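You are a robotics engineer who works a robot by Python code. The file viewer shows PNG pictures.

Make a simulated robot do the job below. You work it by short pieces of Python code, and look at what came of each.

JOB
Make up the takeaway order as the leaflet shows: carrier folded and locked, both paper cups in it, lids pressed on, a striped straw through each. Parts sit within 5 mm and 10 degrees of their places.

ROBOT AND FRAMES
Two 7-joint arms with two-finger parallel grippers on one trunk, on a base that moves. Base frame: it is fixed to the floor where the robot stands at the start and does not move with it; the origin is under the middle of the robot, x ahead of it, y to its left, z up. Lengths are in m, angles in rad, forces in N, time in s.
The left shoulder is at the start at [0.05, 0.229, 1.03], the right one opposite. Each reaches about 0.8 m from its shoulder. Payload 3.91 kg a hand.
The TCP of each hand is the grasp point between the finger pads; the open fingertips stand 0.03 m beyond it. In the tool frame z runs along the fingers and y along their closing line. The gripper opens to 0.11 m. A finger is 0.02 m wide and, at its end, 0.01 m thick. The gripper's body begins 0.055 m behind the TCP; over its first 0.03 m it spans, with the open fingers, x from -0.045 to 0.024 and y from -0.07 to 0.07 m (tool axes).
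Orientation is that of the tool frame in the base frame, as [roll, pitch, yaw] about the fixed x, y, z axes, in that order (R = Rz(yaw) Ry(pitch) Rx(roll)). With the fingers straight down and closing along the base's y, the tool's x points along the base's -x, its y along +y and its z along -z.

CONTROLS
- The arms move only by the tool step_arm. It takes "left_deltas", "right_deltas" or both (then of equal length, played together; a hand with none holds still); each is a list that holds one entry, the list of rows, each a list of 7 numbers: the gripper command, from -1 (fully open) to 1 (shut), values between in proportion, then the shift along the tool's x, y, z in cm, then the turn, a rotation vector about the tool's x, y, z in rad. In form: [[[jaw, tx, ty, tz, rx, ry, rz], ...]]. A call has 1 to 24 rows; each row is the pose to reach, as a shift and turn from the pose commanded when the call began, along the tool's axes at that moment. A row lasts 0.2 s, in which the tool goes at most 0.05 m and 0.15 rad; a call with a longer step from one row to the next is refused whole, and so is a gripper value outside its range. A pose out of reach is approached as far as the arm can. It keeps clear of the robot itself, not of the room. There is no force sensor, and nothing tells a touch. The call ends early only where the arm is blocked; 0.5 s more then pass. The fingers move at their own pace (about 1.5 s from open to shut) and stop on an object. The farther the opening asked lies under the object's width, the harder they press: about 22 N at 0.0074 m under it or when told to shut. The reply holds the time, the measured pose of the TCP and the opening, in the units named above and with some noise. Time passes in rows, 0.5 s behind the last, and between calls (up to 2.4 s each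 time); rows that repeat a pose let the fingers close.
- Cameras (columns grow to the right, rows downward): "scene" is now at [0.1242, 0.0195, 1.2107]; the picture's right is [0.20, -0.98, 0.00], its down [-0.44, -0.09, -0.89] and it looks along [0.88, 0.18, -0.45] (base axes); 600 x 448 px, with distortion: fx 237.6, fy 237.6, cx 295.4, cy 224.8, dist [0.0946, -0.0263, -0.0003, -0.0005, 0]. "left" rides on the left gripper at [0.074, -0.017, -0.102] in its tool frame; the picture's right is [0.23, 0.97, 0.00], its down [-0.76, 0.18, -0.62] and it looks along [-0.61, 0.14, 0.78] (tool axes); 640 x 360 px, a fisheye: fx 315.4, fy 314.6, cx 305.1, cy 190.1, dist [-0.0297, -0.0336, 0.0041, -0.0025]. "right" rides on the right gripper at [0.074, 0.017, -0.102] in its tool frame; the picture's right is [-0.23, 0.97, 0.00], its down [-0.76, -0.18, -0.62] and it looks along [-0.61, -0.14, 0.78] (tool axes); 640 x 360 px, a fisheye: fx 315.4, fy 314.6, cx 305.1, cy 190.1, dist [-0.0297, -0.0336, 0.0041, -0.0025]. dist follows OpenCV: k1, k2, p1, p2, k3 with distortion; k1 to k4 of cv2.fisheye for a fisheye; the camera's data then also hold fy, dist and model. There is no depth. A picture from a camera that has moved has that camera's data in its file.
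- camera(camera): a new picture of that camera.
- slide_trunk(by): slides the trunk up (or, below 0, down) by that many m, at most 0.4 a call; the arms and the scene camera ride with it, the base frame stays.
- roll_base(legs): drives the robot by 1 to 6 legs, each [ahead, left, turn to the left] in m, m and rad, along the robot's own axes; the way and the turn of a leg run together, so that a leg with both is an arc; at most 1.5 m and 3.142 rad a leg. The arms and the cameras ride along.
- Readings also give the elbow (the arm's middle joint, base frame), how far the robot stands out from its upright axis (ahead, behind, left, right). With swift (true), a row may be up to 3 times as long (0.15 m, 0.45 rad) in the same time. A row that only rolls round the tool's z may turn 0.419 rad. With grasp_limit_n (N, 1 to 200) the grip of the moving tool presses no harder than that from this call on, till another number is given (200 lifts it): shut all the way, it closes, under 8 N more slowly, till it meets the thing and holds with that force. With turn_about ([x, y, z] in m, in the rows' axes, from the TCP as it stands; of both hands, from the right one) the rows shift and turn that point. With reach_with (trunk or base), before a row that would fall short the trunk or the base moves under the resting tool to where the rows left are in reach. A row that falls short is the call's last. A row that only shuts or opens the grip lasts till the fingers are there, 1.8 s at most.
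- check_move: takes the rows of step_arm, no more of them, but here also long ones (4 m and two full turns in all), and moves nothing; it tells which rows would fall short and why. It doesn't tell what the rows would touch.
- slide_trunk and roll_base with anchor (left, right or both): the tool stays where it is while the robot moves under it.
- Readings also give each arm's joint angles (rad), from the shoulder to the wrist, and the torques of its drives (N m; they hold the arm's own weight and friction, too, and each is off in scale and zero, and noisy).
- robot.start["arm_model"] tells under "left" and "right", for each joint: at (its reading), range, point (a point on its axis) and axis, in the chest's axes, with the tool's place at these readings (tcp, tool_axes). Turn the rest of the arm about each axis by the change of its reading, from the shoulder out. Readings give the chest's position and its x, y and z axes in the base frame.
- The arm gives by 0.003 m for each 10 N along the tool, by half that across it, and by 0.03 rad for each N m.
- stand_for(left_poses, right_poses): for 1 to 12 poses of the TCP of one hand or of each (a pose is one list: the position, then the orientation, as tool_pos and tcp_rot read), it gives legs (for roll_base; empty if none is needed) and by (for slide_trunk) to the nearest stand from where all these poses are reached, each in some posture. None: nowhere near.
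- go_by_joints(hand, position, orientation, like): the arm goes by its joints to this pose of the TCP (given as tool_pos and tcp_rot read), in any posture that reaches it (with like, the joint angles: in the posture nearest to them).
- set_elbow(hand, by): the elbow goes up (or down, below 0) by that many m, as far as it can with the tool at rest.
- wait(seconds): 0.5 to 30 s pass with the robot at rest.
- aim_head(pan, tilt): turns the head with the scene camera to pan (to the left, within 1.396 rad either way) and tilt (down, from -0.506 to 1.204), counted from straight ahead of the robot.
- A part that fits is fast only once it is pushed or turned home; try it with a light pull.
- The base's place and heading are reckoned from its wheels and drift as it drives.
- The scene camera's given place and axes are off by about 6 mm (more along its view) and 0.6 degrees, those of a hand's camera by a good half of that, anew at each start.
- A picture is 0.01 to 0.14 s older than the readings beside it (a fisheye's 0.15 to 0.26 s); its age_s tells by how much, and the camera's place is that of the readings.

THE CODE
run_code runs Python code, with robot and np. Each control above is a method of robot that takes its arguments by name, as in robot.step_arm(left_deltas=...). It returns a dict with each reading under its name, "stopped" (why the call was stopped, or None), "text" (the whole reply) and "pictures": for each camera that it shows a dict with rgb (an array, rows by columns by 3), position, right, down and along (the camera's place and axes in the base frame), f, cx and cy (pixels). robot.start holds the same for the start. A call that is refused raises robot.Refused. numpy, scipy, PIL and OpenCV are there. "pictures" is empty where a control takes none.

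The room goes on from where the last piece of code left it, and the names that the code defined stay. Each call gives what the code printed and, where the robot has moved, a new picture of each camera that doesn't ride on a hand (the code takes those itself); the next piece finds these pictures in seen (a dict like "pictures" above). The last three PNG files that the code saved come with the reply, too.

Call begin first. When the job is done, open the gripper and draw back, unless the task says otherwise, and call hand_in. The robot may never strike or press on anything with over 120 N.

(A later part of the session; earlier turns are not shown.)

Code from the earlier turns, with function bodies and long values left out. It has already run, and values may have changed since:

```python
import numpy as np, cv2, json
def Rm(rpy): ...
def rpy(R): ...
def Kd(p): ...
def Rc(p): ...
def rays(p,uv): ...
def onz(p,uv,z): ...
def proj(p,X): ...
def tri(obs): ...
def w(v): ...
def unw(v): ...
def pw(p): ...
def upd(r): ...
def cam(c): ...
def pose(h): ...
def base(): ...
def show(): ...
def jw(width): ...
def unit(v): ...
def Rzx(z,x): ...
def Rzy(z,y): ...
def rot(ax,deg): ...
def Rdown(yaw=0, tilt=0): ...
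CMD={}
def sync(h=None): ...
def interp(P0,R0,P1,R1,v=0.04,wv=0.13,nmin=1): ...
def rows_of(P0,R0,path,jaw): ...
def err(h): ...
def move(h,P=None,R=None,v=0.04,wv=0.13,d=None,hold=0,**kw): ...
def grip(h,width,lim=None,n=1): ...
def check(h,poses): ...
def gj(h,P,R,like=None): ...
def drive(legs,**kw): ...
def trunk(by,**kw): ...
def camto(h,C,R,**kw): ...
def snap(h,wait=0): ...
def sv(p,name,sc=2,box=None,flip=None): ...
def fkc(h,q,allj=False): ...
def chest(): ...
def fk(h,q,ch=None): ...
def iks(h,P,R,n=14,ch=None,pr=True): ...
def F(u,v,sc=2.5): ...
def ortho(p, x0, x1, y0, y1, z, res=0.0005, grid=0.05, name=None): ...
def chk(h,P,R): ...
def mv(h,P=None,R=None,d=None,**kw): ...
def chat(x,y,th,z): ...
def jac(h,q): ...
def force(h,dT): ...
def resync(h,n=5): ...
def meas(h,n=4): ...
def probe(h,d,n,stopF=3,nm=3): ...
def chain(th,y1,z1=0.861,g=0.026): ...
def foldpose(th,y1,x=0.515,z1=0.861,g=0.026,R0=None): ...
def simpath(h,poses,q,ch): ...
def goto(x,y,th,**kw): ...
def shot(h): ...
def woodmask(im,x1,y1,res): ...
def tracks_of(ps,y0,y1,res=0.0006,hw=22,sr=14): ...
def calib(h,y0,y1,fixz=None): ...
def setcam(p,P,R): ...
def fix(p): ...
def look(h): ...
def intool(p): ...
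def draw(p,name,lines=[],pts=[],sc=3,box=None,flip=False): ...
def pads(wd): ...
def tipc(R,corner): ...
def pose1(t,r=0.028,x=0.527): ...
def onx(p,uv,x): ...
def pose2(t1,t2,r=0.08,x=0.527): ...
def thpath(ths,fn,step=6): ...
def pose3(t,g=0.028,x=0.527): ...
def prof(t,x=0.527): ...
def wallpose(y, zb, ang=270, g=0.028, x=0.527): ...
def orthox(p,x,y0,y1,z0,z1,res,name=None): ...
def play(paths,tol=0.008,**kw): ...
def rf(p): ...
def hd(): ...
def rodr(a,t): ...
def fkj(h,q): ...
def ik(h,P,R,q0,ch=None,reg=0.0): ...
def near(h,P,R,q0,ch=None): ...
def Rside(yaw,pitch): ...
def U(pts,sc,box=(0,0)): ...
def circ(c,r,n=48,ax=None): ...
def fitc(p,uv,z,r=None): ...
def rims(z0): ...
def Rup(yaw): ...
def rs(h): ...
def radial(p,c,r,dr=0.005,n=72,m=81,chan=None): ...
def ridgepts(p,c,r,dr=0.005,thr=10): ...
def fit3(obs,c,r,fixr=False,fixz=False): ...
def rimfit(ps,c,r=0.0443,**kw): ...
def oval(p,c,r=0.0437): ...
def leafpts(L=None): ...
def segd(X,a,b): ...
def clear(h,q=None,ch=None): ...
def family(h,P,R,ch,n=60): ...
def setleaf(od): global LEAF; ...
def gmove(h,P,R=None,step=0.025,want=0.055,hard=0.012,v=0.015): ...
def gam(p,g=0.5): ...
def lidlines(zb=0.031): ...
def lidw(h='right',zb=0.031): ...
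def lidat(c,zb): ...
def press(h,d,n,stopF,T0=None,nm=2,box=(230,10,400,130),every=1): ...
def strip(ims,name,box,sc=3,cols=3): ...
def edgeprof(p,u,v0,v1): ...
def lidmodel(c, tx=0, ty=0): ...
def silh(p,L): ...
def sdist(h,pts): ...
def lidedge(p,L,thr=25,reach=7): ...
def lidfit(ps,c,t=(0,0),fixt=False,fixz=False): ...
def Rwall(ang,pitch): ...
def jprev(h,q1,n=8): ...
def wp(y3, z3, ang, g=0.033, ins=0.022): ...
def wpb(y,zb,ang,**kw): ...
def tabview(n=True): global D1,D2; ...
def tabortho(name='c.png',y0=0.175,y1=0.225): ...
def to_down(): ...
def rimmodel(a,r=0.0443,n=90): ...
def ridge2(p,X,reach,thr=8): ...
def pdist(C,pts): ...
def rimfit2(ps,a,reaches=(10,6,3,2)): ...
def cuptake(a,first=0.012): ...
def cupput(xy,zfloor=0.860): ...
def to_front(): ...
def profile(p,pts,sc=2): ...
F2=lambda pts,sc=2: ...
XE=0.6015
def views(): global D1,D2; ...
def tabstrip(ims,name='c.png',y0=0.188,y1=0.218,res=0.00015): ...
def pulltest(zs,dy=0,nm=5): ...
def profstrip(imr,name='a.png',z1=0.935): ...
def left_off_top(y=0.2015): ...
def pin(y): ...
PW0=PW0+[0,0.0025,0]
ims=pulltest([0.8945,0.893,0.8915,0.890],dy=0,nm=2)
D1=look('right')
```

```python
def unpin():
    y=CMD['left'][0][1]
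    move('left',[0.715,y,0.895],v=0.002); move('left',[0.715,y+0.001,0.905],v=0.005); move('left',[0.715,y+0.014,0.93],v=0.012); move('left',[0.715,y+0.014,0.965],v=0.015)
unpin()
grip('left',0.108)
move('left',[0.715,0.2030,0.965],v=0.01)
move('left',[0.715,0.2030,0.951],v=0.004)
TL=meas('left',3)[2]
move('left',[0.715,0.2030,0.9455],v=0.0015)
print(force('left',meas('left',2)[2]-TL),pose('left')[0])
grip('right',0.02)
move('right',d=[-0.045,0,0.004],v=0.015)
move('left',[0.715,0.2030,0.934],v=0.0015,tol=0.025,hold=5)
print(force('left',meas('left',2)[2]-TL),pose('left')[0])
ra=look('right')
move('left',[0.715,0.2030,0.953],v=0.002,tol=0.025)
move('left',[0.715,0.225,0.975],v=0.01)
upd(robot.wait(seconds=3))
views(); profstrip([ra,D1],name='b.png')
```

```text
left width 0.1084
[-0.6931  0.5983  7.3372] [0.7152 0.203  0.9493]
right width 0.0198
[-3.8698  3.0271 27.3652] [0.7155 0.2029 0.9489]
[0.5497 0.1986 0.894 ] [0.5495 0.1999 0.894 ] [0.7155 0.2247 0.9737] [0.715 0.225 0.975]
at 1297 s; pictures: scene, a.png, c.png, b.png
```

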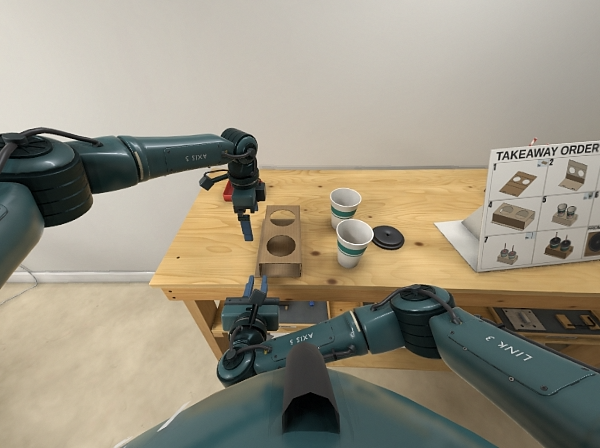

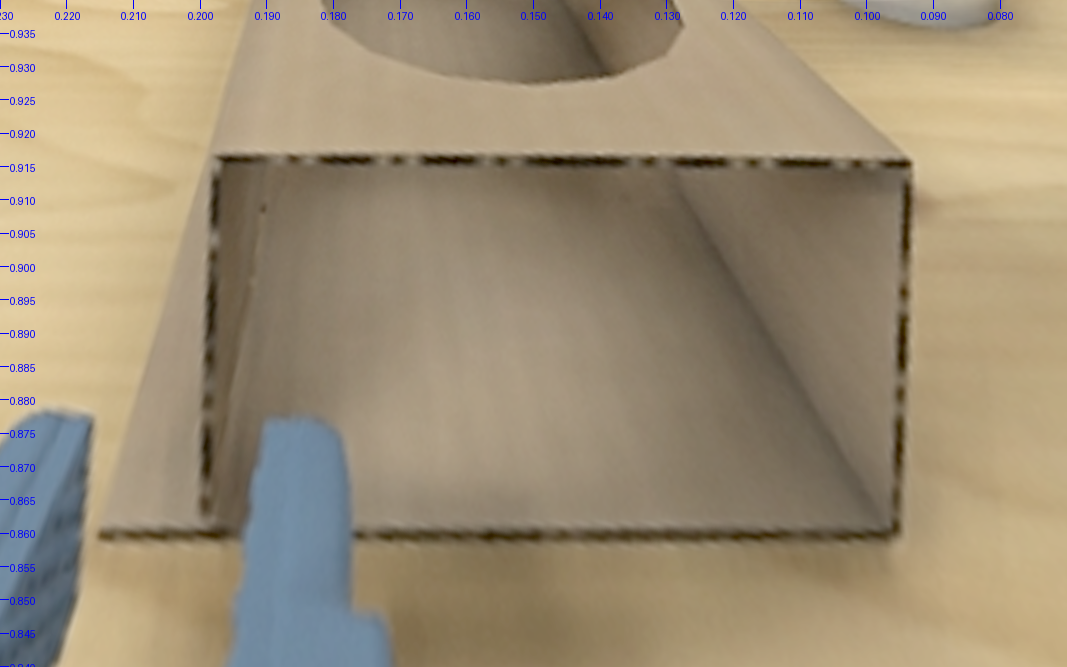

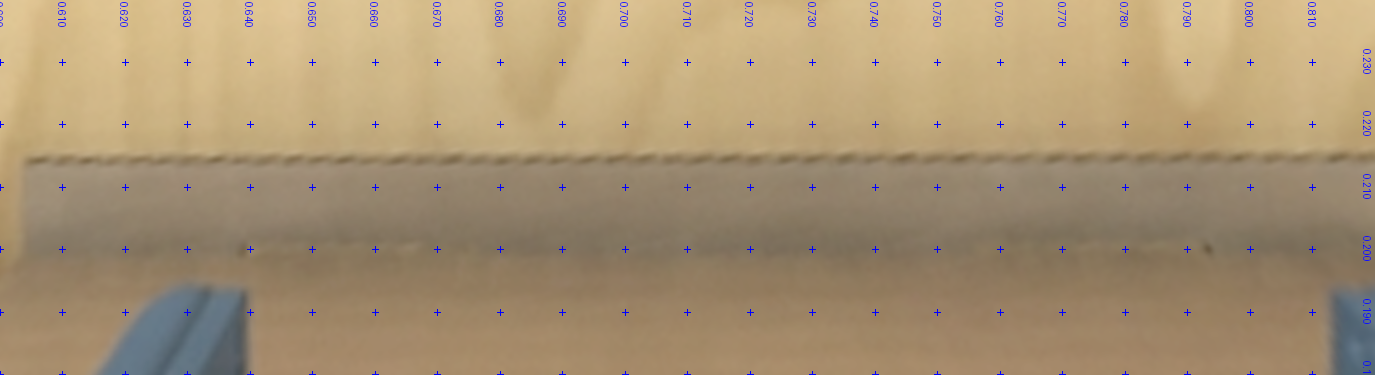

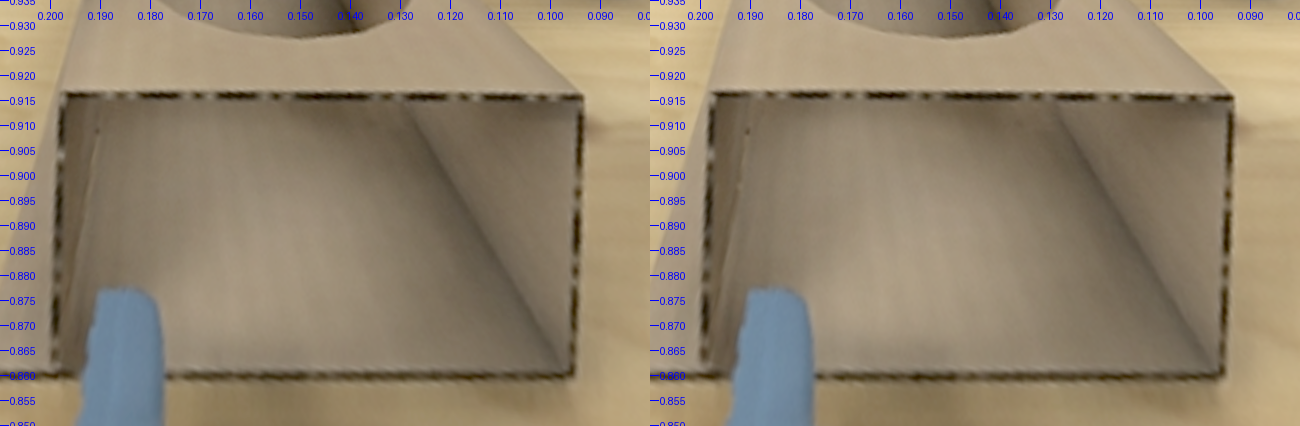

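```python
grip('left',0.0,lim=20)
mv('left',[0.657,0.148,0.975],v=0.02)
upd(robot.wait(seconds=0.5)); D2=look('left'); draw(D2,'b.png',[circ([0.657,0.148,0.918],0.038)],sc=2,flip=True)
mv('left',[0.657,0.148,0.897],v=0.012)
move('left',[0.657,0.148,0.8935],v=0.003)
TL,imr=press('left',[0,0,-0.002],8,24,nm=2)
profstrip(imr,z1=0.945)
```

```text
left width 0.0
0 cmd [0.657  0.148  0.8915] meas [0.6569 0.148  0.8927] fk [0.6563 0.1492 0.8929] F [ 0.1 -0.4 -0.3] chest 1.2279
1 cmd [0.657  0.148  0.8895] meas [0.657  0.148  0.8924] fk [0.6557 0.1487 0.8922] F [-1.1  1.2  4.4] chest 1.2279
2 cmd [0.657  0.148  0.8875] meas [0.657  0.148  0.8924] fk [0.6578 0.1479 0.8921] F [-1.8  1.4  7.7] chest 1.2275
3 cmd [0.657  0.148  0.8855] meas [0.6575 0.1489 0.8919] fk [0.6578 0.1482 0.8919] F [-2.8  2.  11.9] chest 1.2275
4 cmd [0.657  0.148  0.8835] meas [0.6576 0.1488 0.8919] fk [0.6567 0.1486 0.8918] F [-3.8  2.8 15.7] chest 1.2275
5 cmd [0.657  0.148  0.8815] meas [0.6577 0.1486 0.8918] fk [0.657  0.1482 0.8922] F [-4.5  3.2 19.4] chest 1.2275
6 cmd [0.657  0.148  0.8795] meas [0.6579 0.1485 0.8918] fk [0.6589 0.1481 0.8914] F [-5.6  3.9 23.6] chest 1.2273
7 cmd [0.657  0.148  0.8775] meas [0.6581 0.1467 0.8924] fk [0.6595 0.148  0.8921] F [-4.4  4.3 27. ] chest 1.2273
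at 1321 s; pictures: scene, b.png, a.png
```

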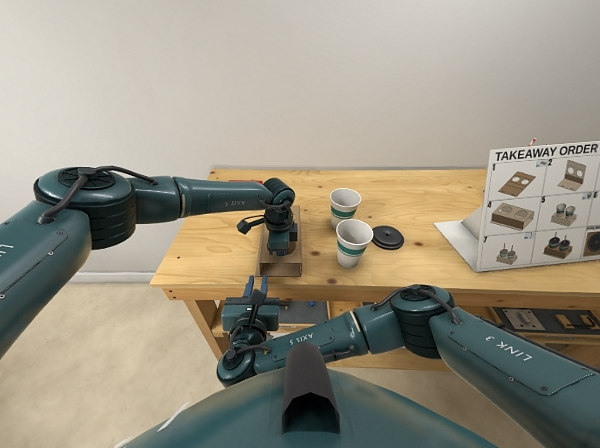

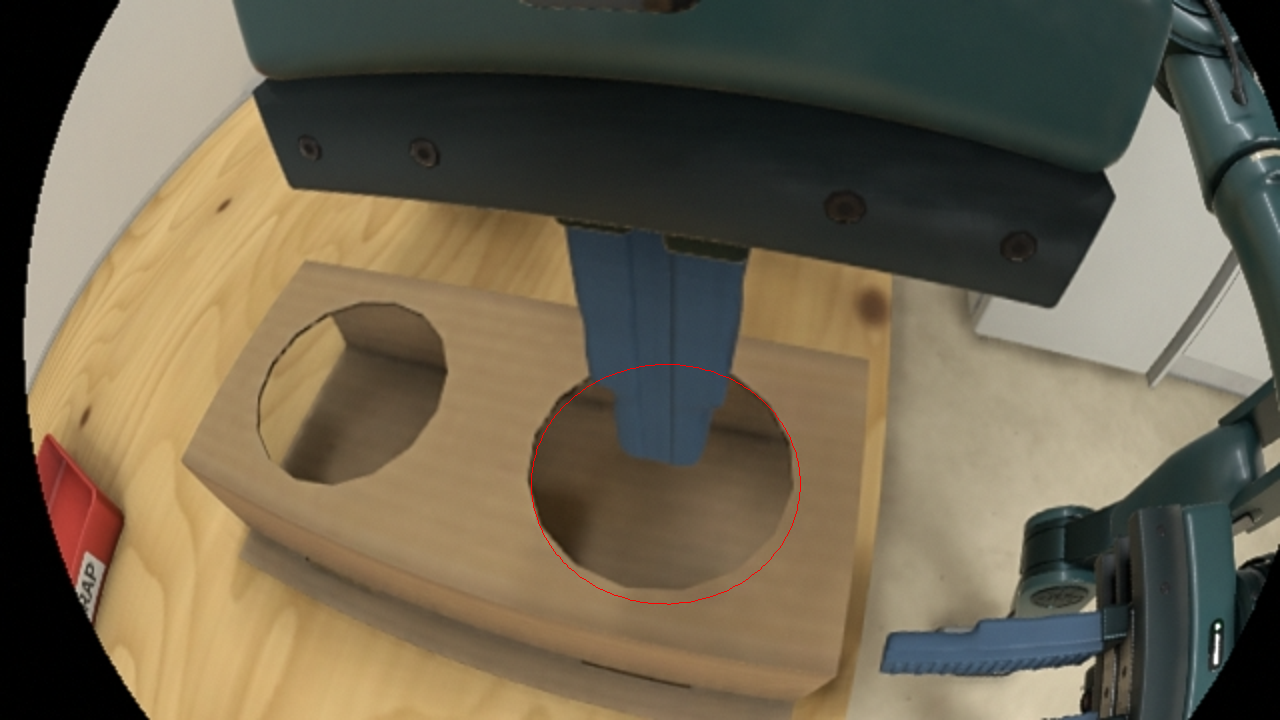

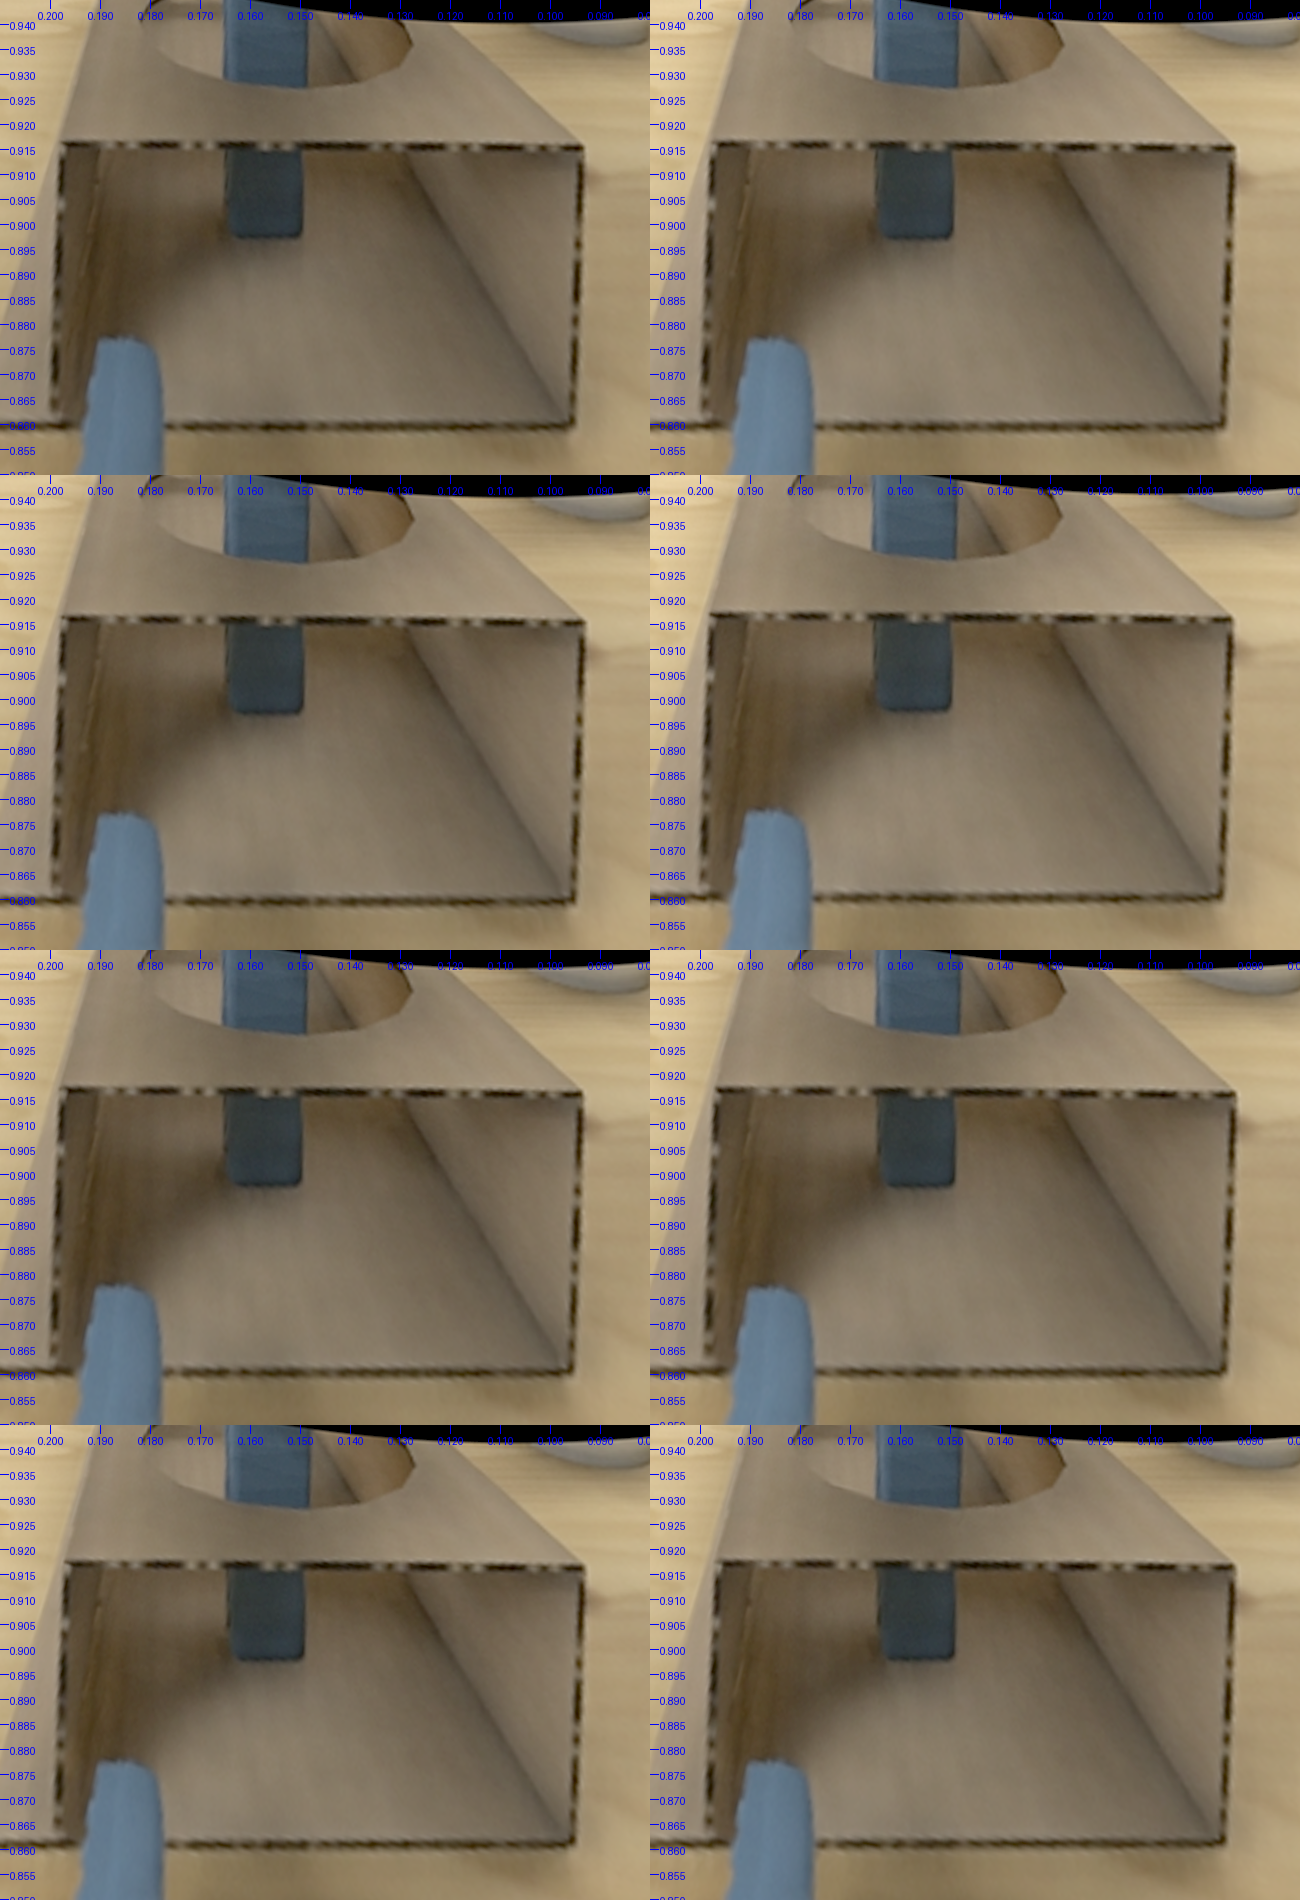

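```python
move('left',[0.657,0.148,0.886],v=0.002,tol=0.025)
grip('right',0.0)
R0=Rwall(270,0)
mv('right',[0.545,0.182,0.900],R0,v=0.01,wv=0.06)
mv('right',[0.585,0.182,0.900],R0,v=0.01)
move('right',[0.585,0.182,0.9035],R0,v=0.002)
TR=meas('right',8)[2]; imr=[]
for i in range(8):
    move('right',d=[0,0,0.0007],v=0.001); P,R,T=meas('right',6); imr.append(look('right'))
    print(CMD['right'][0][2].round(4),P[2].round(4),np.round(force('right',T-TR),1))
profstrip(imr,z1=0.945)
```

```text
right width 0.0
0.9042 0.9048 [-0.4 -0.1  0.2]
0.9049 0.9067 [-0.1 -0.1 -0.2]
0.9056 0.9057 [-0.4 -0.  -0. ]
0.9063 0.9066 [-0.5 -0.2 -0.1]
0.907 0.9072 [ 0.2  0.2 -0.2]
0.9077 0.9082 [-0.4 -0.1 -0.3]
0.9084 0.9089 [-0.4 -0.2 -0. ]
0.9091 0.9091 [ 0.2  0.3 -0.3]
at 1364 s; pictures: scene, a.png
```

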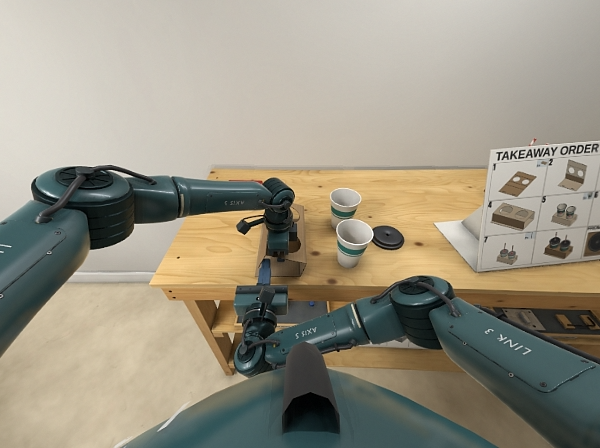

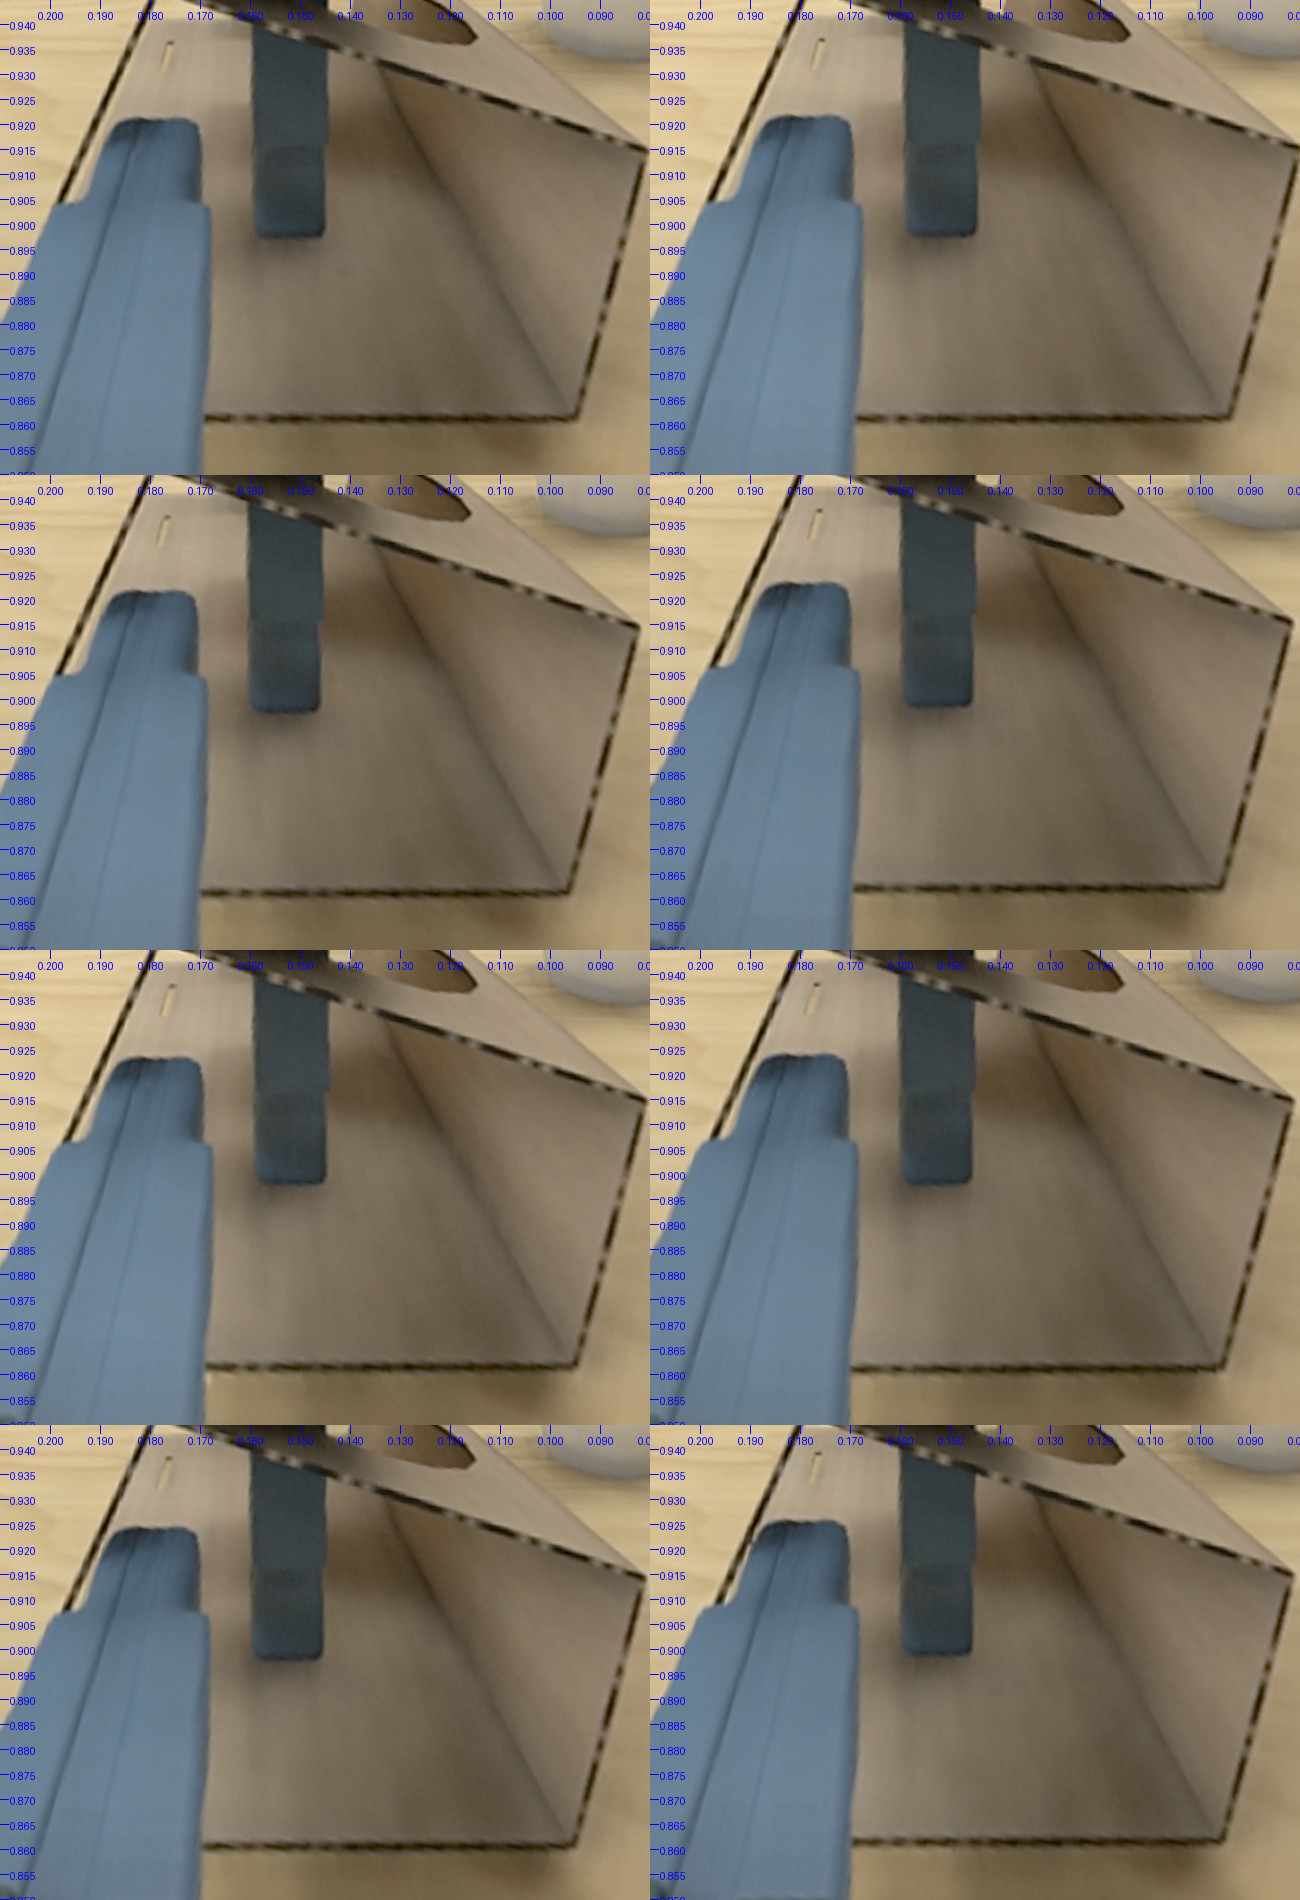

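```python
move('right',[0.545,0.182,0.905],v=0.012)
grip('right',0.11)
mv('right',[0.52,0.15,0.935],Rwall(265,10),v=0.02)
upd(robot.wait(seconds=0.5))
D1=look('right'); sv(D1,'b.png',2); orthox(D1,XE,0.06,0.23,0.84,0.97,0.00015,'a.png'); D2=look('left'); sv(D2,'c.png',2,flip=True); show()
```

```text
right width 0.1099
left [0.6583 0.1469 0.8926] z [ 0.0046 -0.001  -1.    ] y [1.     0.0002 0.0046] w 0.0 elb [0.4808 0.3672 1.1896] q [ 1.47  0.16 -1.92  1.12 -1.5   1.2   2.53]
right [0.5212 0.1476 0.9344] z [ 0.9853  0.0171 -0.1698] y [ 0.0019 -0.9961 -0.0887] w 0.1099 elb [ 0.4205 -0.1347  1.0356] q [ 0.93  0.1  -1.94  1.82 -0.5  -1.85 -1.23]
base [ 0.1255  0.1061 -0.001 ] chest [0.1237 0.1071 1.2261] t 1369.4 out [0.589, 0.295, 0.332, 0.303]
at 1369 s; pictures: scene, b.png, a.png, c.png
```

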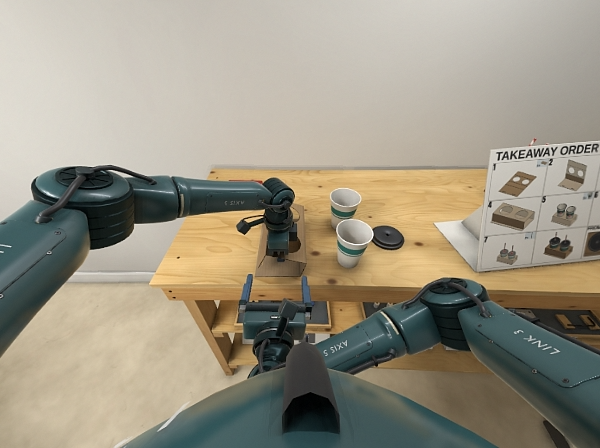

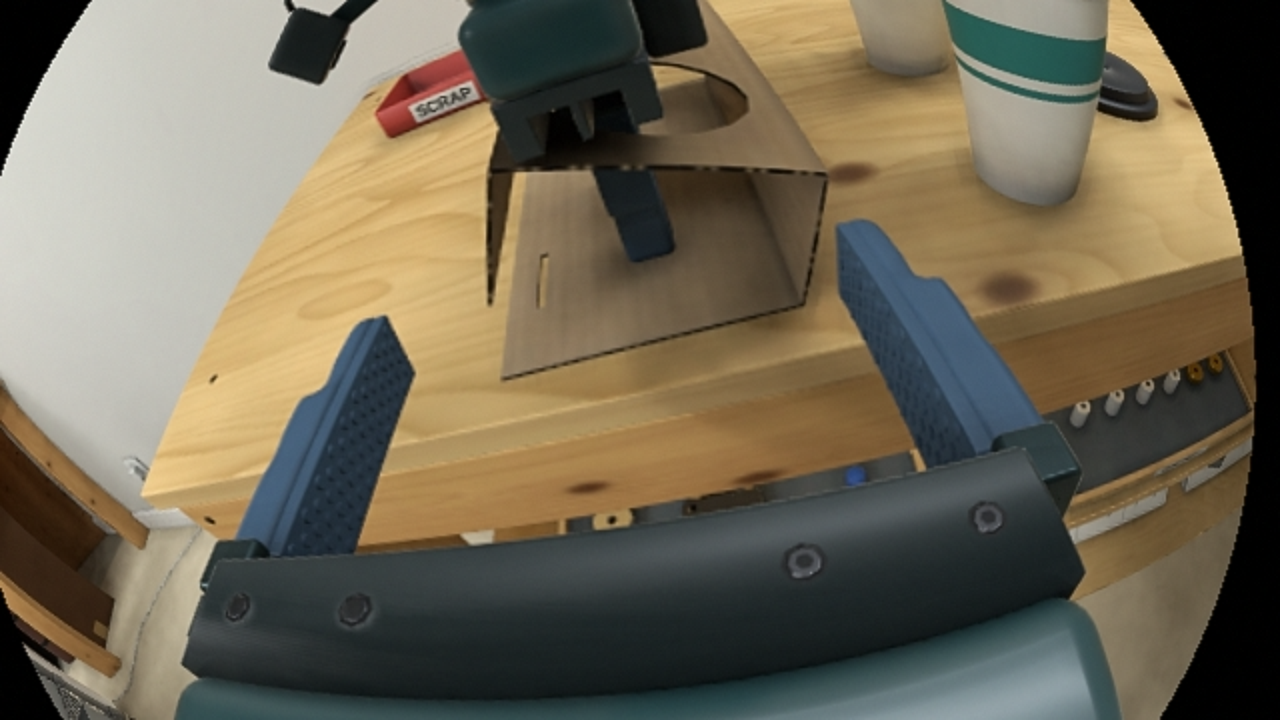

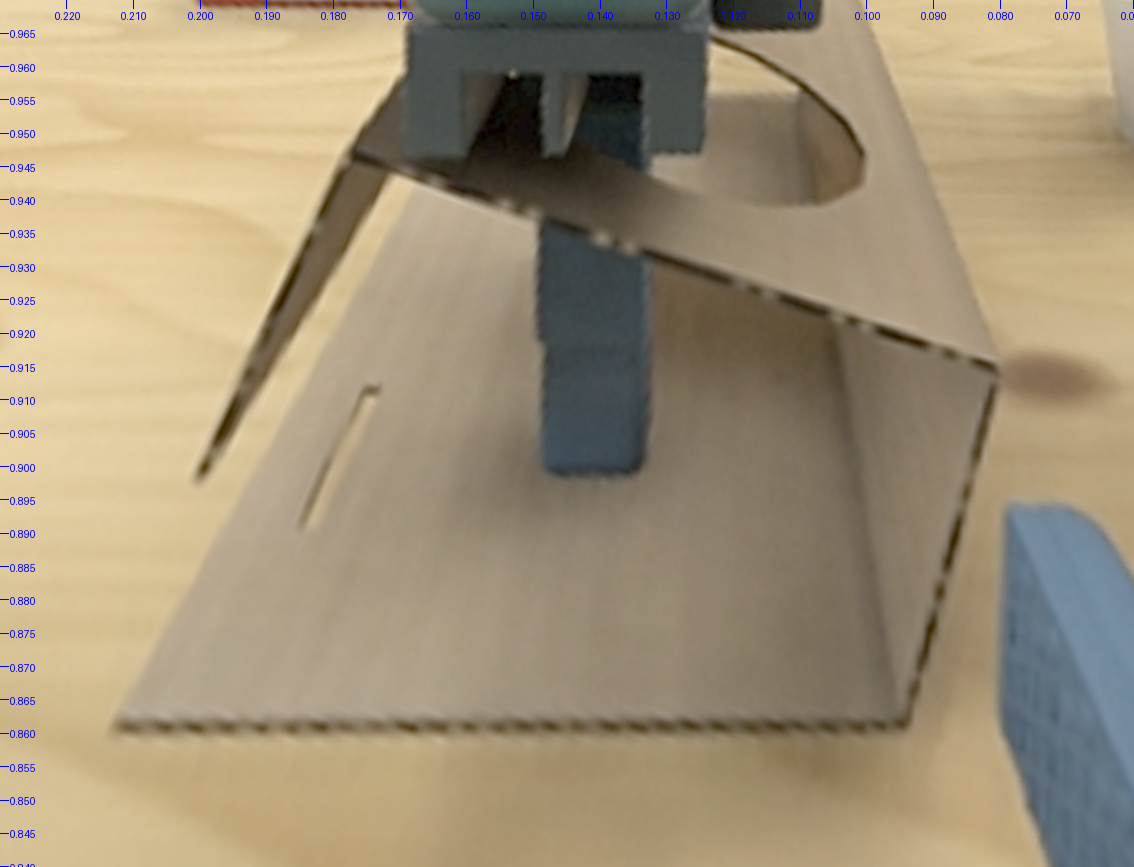

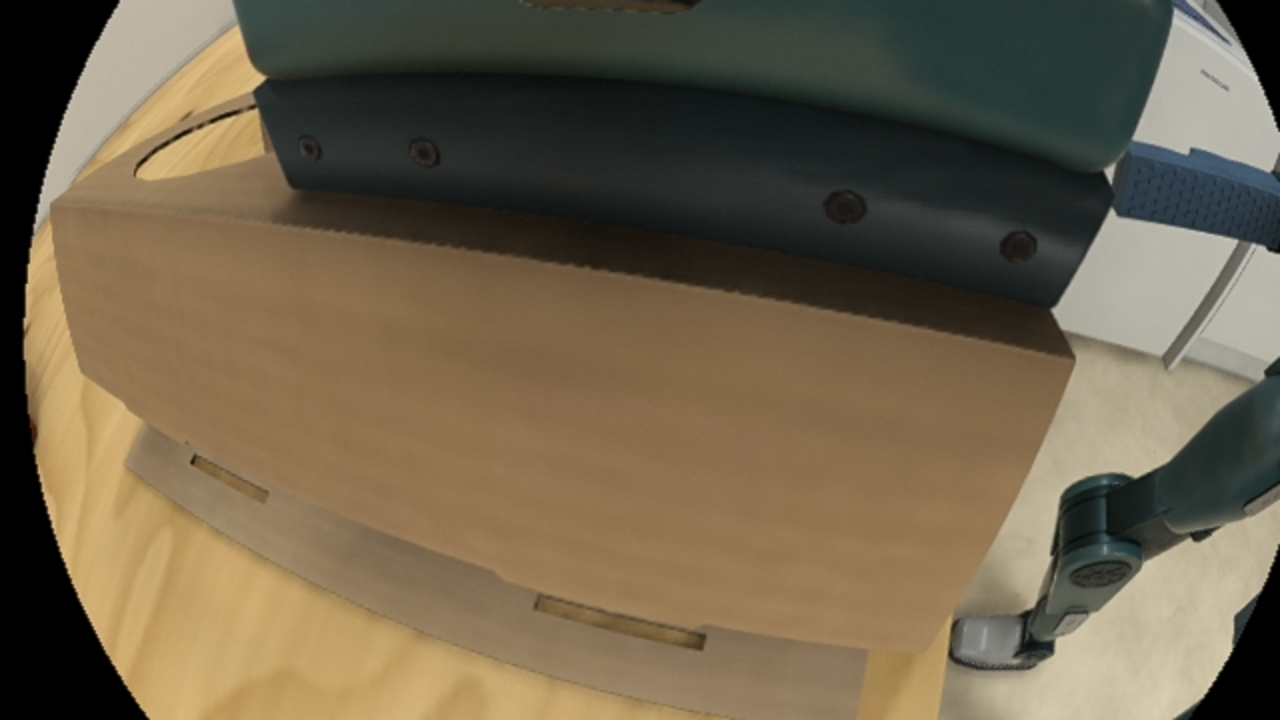

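```python
grip('right',0.024)
mv('right',*wp(0.1772,0.9465,244.8,ins=-0.02),v=0.02)
mv('right',*wp(0.1775,0.9460,244.8),v=0.012)
grip('right',0.0)
YS=0.1980
path=[wp(0.1775+(YS-0.1775)*t,0.946+(0.9215-0.946)*t,244.8+(268.5-244.8)*t) for t in np.linspace(0,1,16)[1:]]
play({'right':path})
upd(robot.wait(seconds=0.5))
D1=look('right'); orthox(D1,XE,0.07,0.23,0.84,0.94,0.00015,'a.png'); D2=look('left'); sv(D2,'b.png',2,flip=True); tabortho(y0=0.18,y1=0.225); print(D1['P'],CMD['right'][0])
```

```text
right width 0.0238
right width 0.0014
[0.5948 0.1974 0.8954] [0.5945 0.1987 0.8963]
at 1379 s; pictures: scene, a.png, b.png, c.png
```

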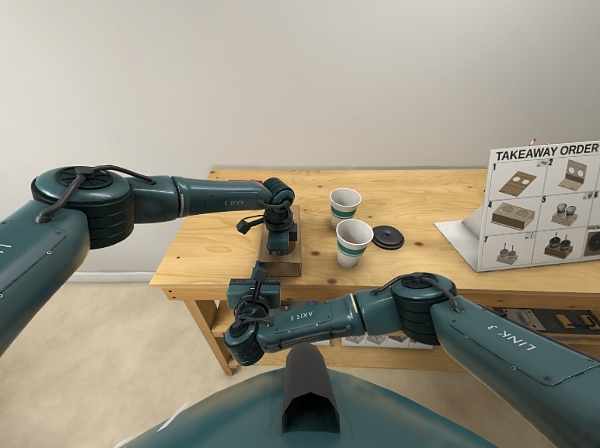

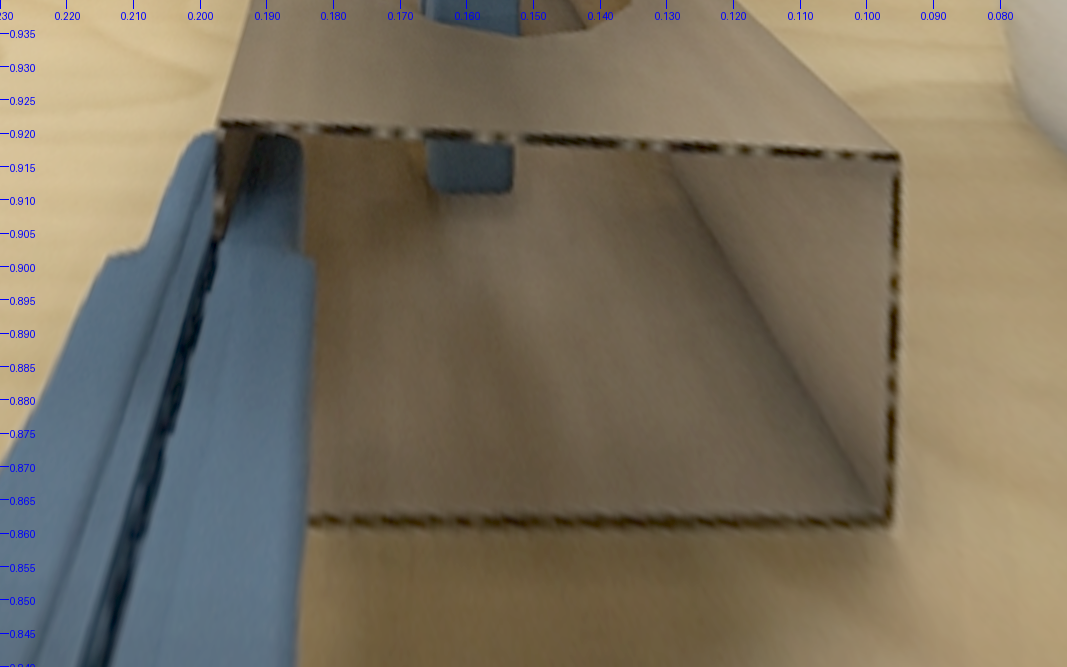

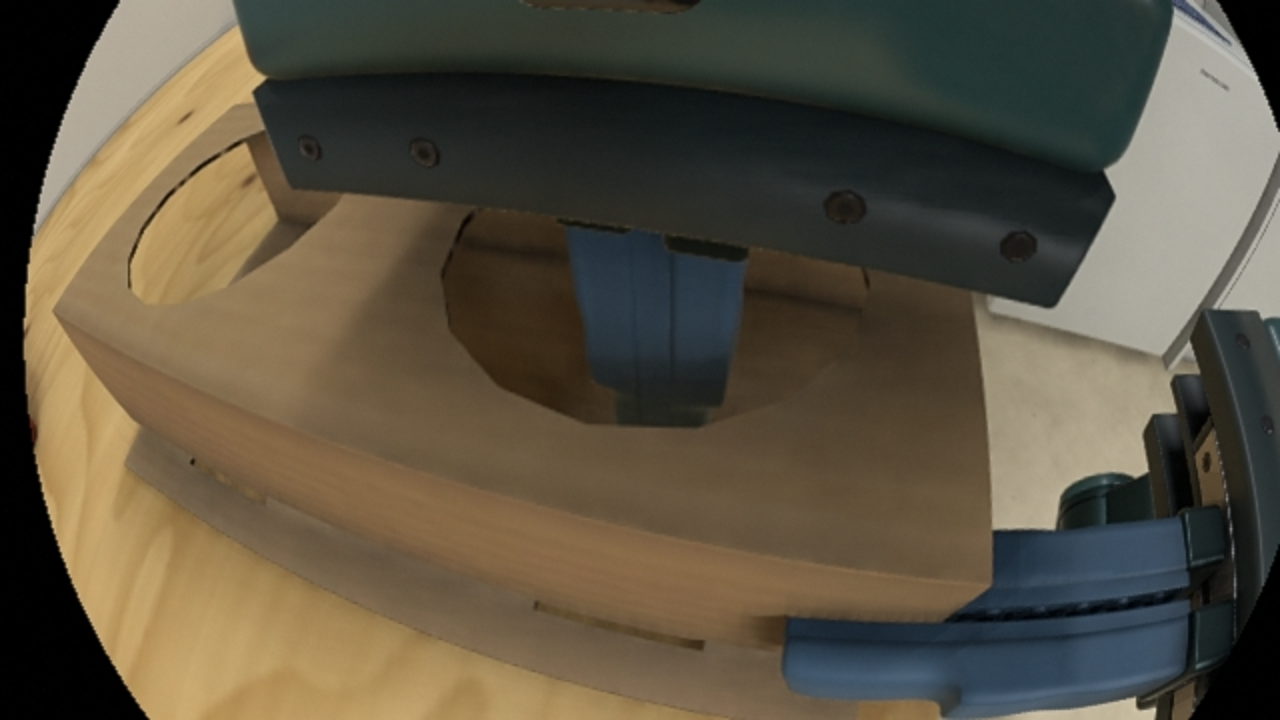

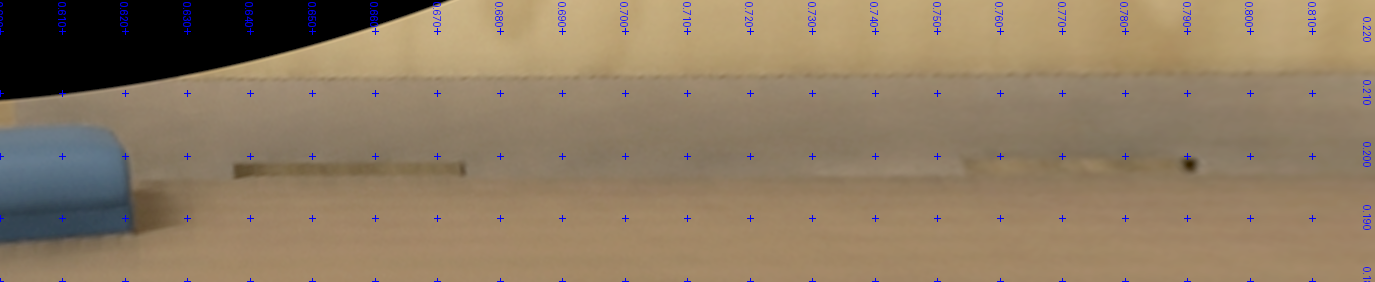

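```python
move('right',*wp(YS+0.0017,0.9212,270.0),v=0.002,wv=0.02)
T0,ims=press('right',[0,0,-0.001],8,3,nm=2)
tabstrip(ims[-4:],y0=0.188,y1=0.215)
D1=look('right'); orthox(D1,XE,0.07,0.23,0.84,0.94,0.00015,'a.png');
```

```text
0 cmd [0.5945 0.1997 0.895 ] meas [0.5943 0.1977 0.8954] fk [0.5952 0.1989 0.8965] F [ 0.7 -0.1 -0. ] chest 1.2276
1 cmd [0.5945 0.1997 0.894 ] meas [0.5948 0.199  0.8934] fk [0.5959 0.1981 0.8948] F [0.6 0.1 0. ] chest 1.2276
2 cmd [0.5945 0.1997 0.893 ] meas [0.5948 0.199  0.893 ] fk [0.5956 0.1982 0.8947] F [ 0.6  0.3 -0. ] chest 1.2276
3 cmd [0.5945 0.1997 0.892 ] meas [0.5946 0.1993 0.8922] fk [0.5959 0.1984 0.893 ] F [1.3 0.6 1.5] chest 1.2276
4 cmd [0.5945 0.1997 0.891 ] meas [0.5946 0.1993 0.8922] fk [0.5958 0.1984 0.8933] F [ 1.  -0.2  4. ] chest 1.2276
at 1392 s; pictures: scene, c.png, a.png
```

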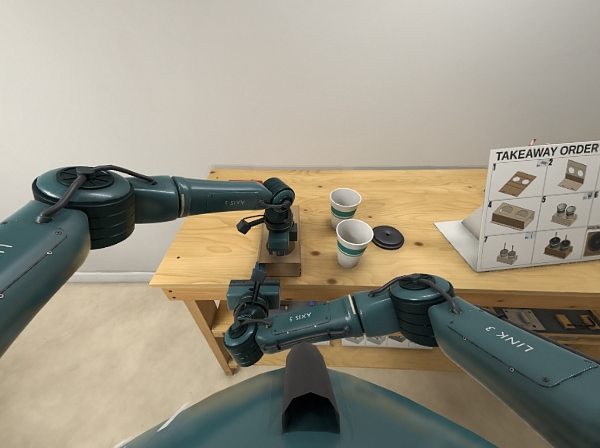

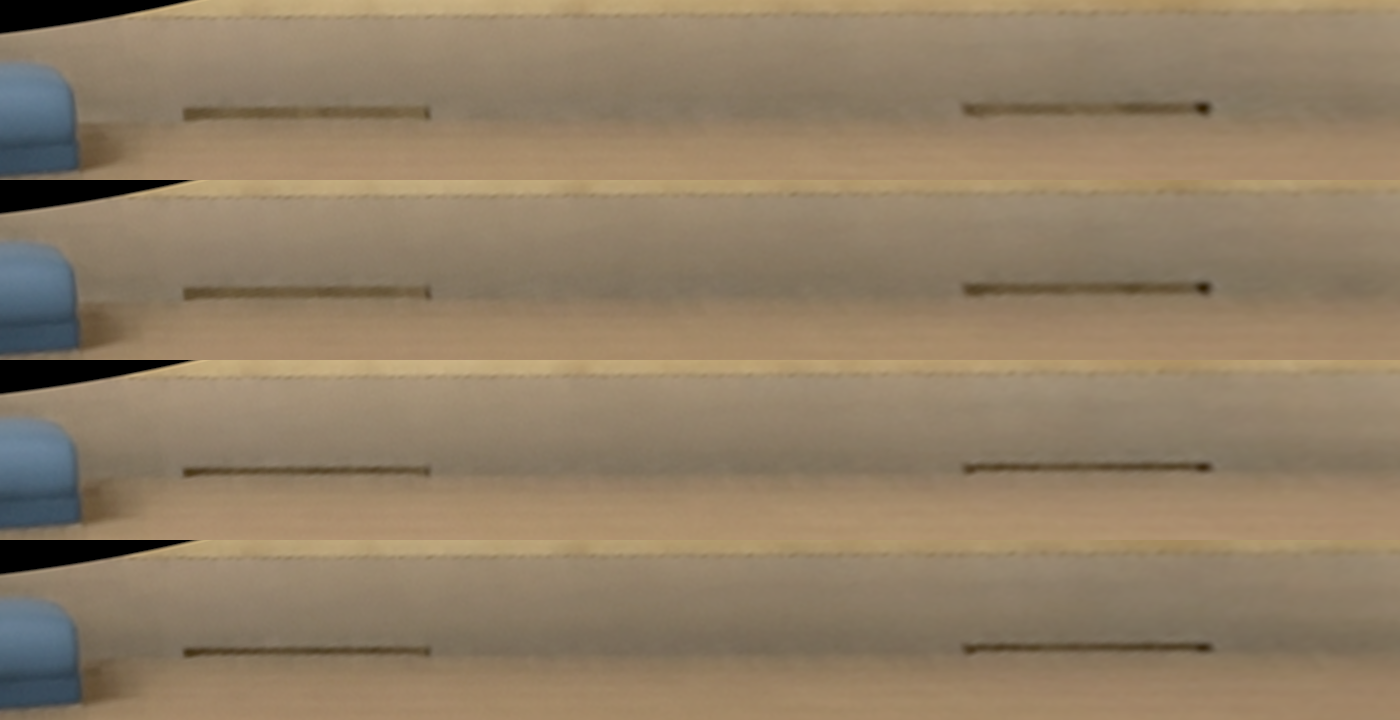

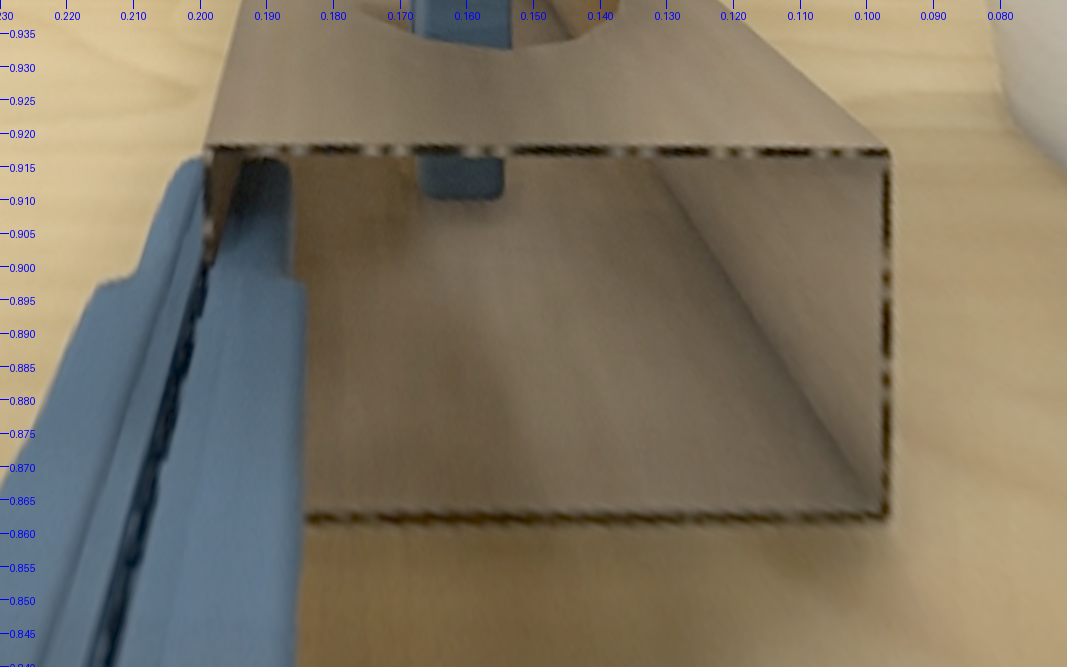

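```python
PW0=CMD['right'][0].copy()
def gap(p,xs=((0.642,0.670),(0.760,0.786))):
    out=[]
    for x0,x1 in xs:
        im=ortho(p,x0,x1,0.190,0.206,0.862,0.0001).astype(float).sum(2).mean(0)
        bg=np.median(im[:40]); k=im.argmin(); hi=np.median(im[max(0,k-35):k-20]); 
        out.append(np.clip(1-im[max(0,k-25):k+25]/hi,0,1).sum()*0.1)
    return np.round(out,2)
ims=[]
for dy in (0,0.0007,0.0015,0,-0.0007,-0.0015,0):
    move('right',[PW0[0],PW0[1]+dy,0.8923],v=0.001); P,R,T=meas('right',5); ims.append(look('left'))
    print(dy,P,np.round(force('right',T-T0),1),gap(ims[-1]))
tabstrip(ims,y0=0.19,y1=0.206)
```

```text
0 [0.5947 0.1992 0.8922] [ 0.7 -0.1  2.4] [0.63 0.64]
0.0007 [0.5948 0.1994 0.8922] [ 1.3 -1.7  2.2] [0.61 0.63]
0.0015 [0.5949 0.1996 0.8922] [-0.3 -4.4  1.1] [0.62 0.6 ]
0 [0.5948 0.1995 0.8927] [ 3.6 -0.1  0.1] [0.64 0.66]
-0.0007 [0.5948 0.1991 0.8923] [1.6 3.8 0.1] [0.63 0.61]
-0.0015 [0.5948 0.1988 0.8923] [1.  3.2 0.5] [0.61 0.64]
0 [0.5955 0.198  0.8931] [0.5 2.2 0.6] [0.63 0.64]
at 1416 s; pictures: scene, c.png
```

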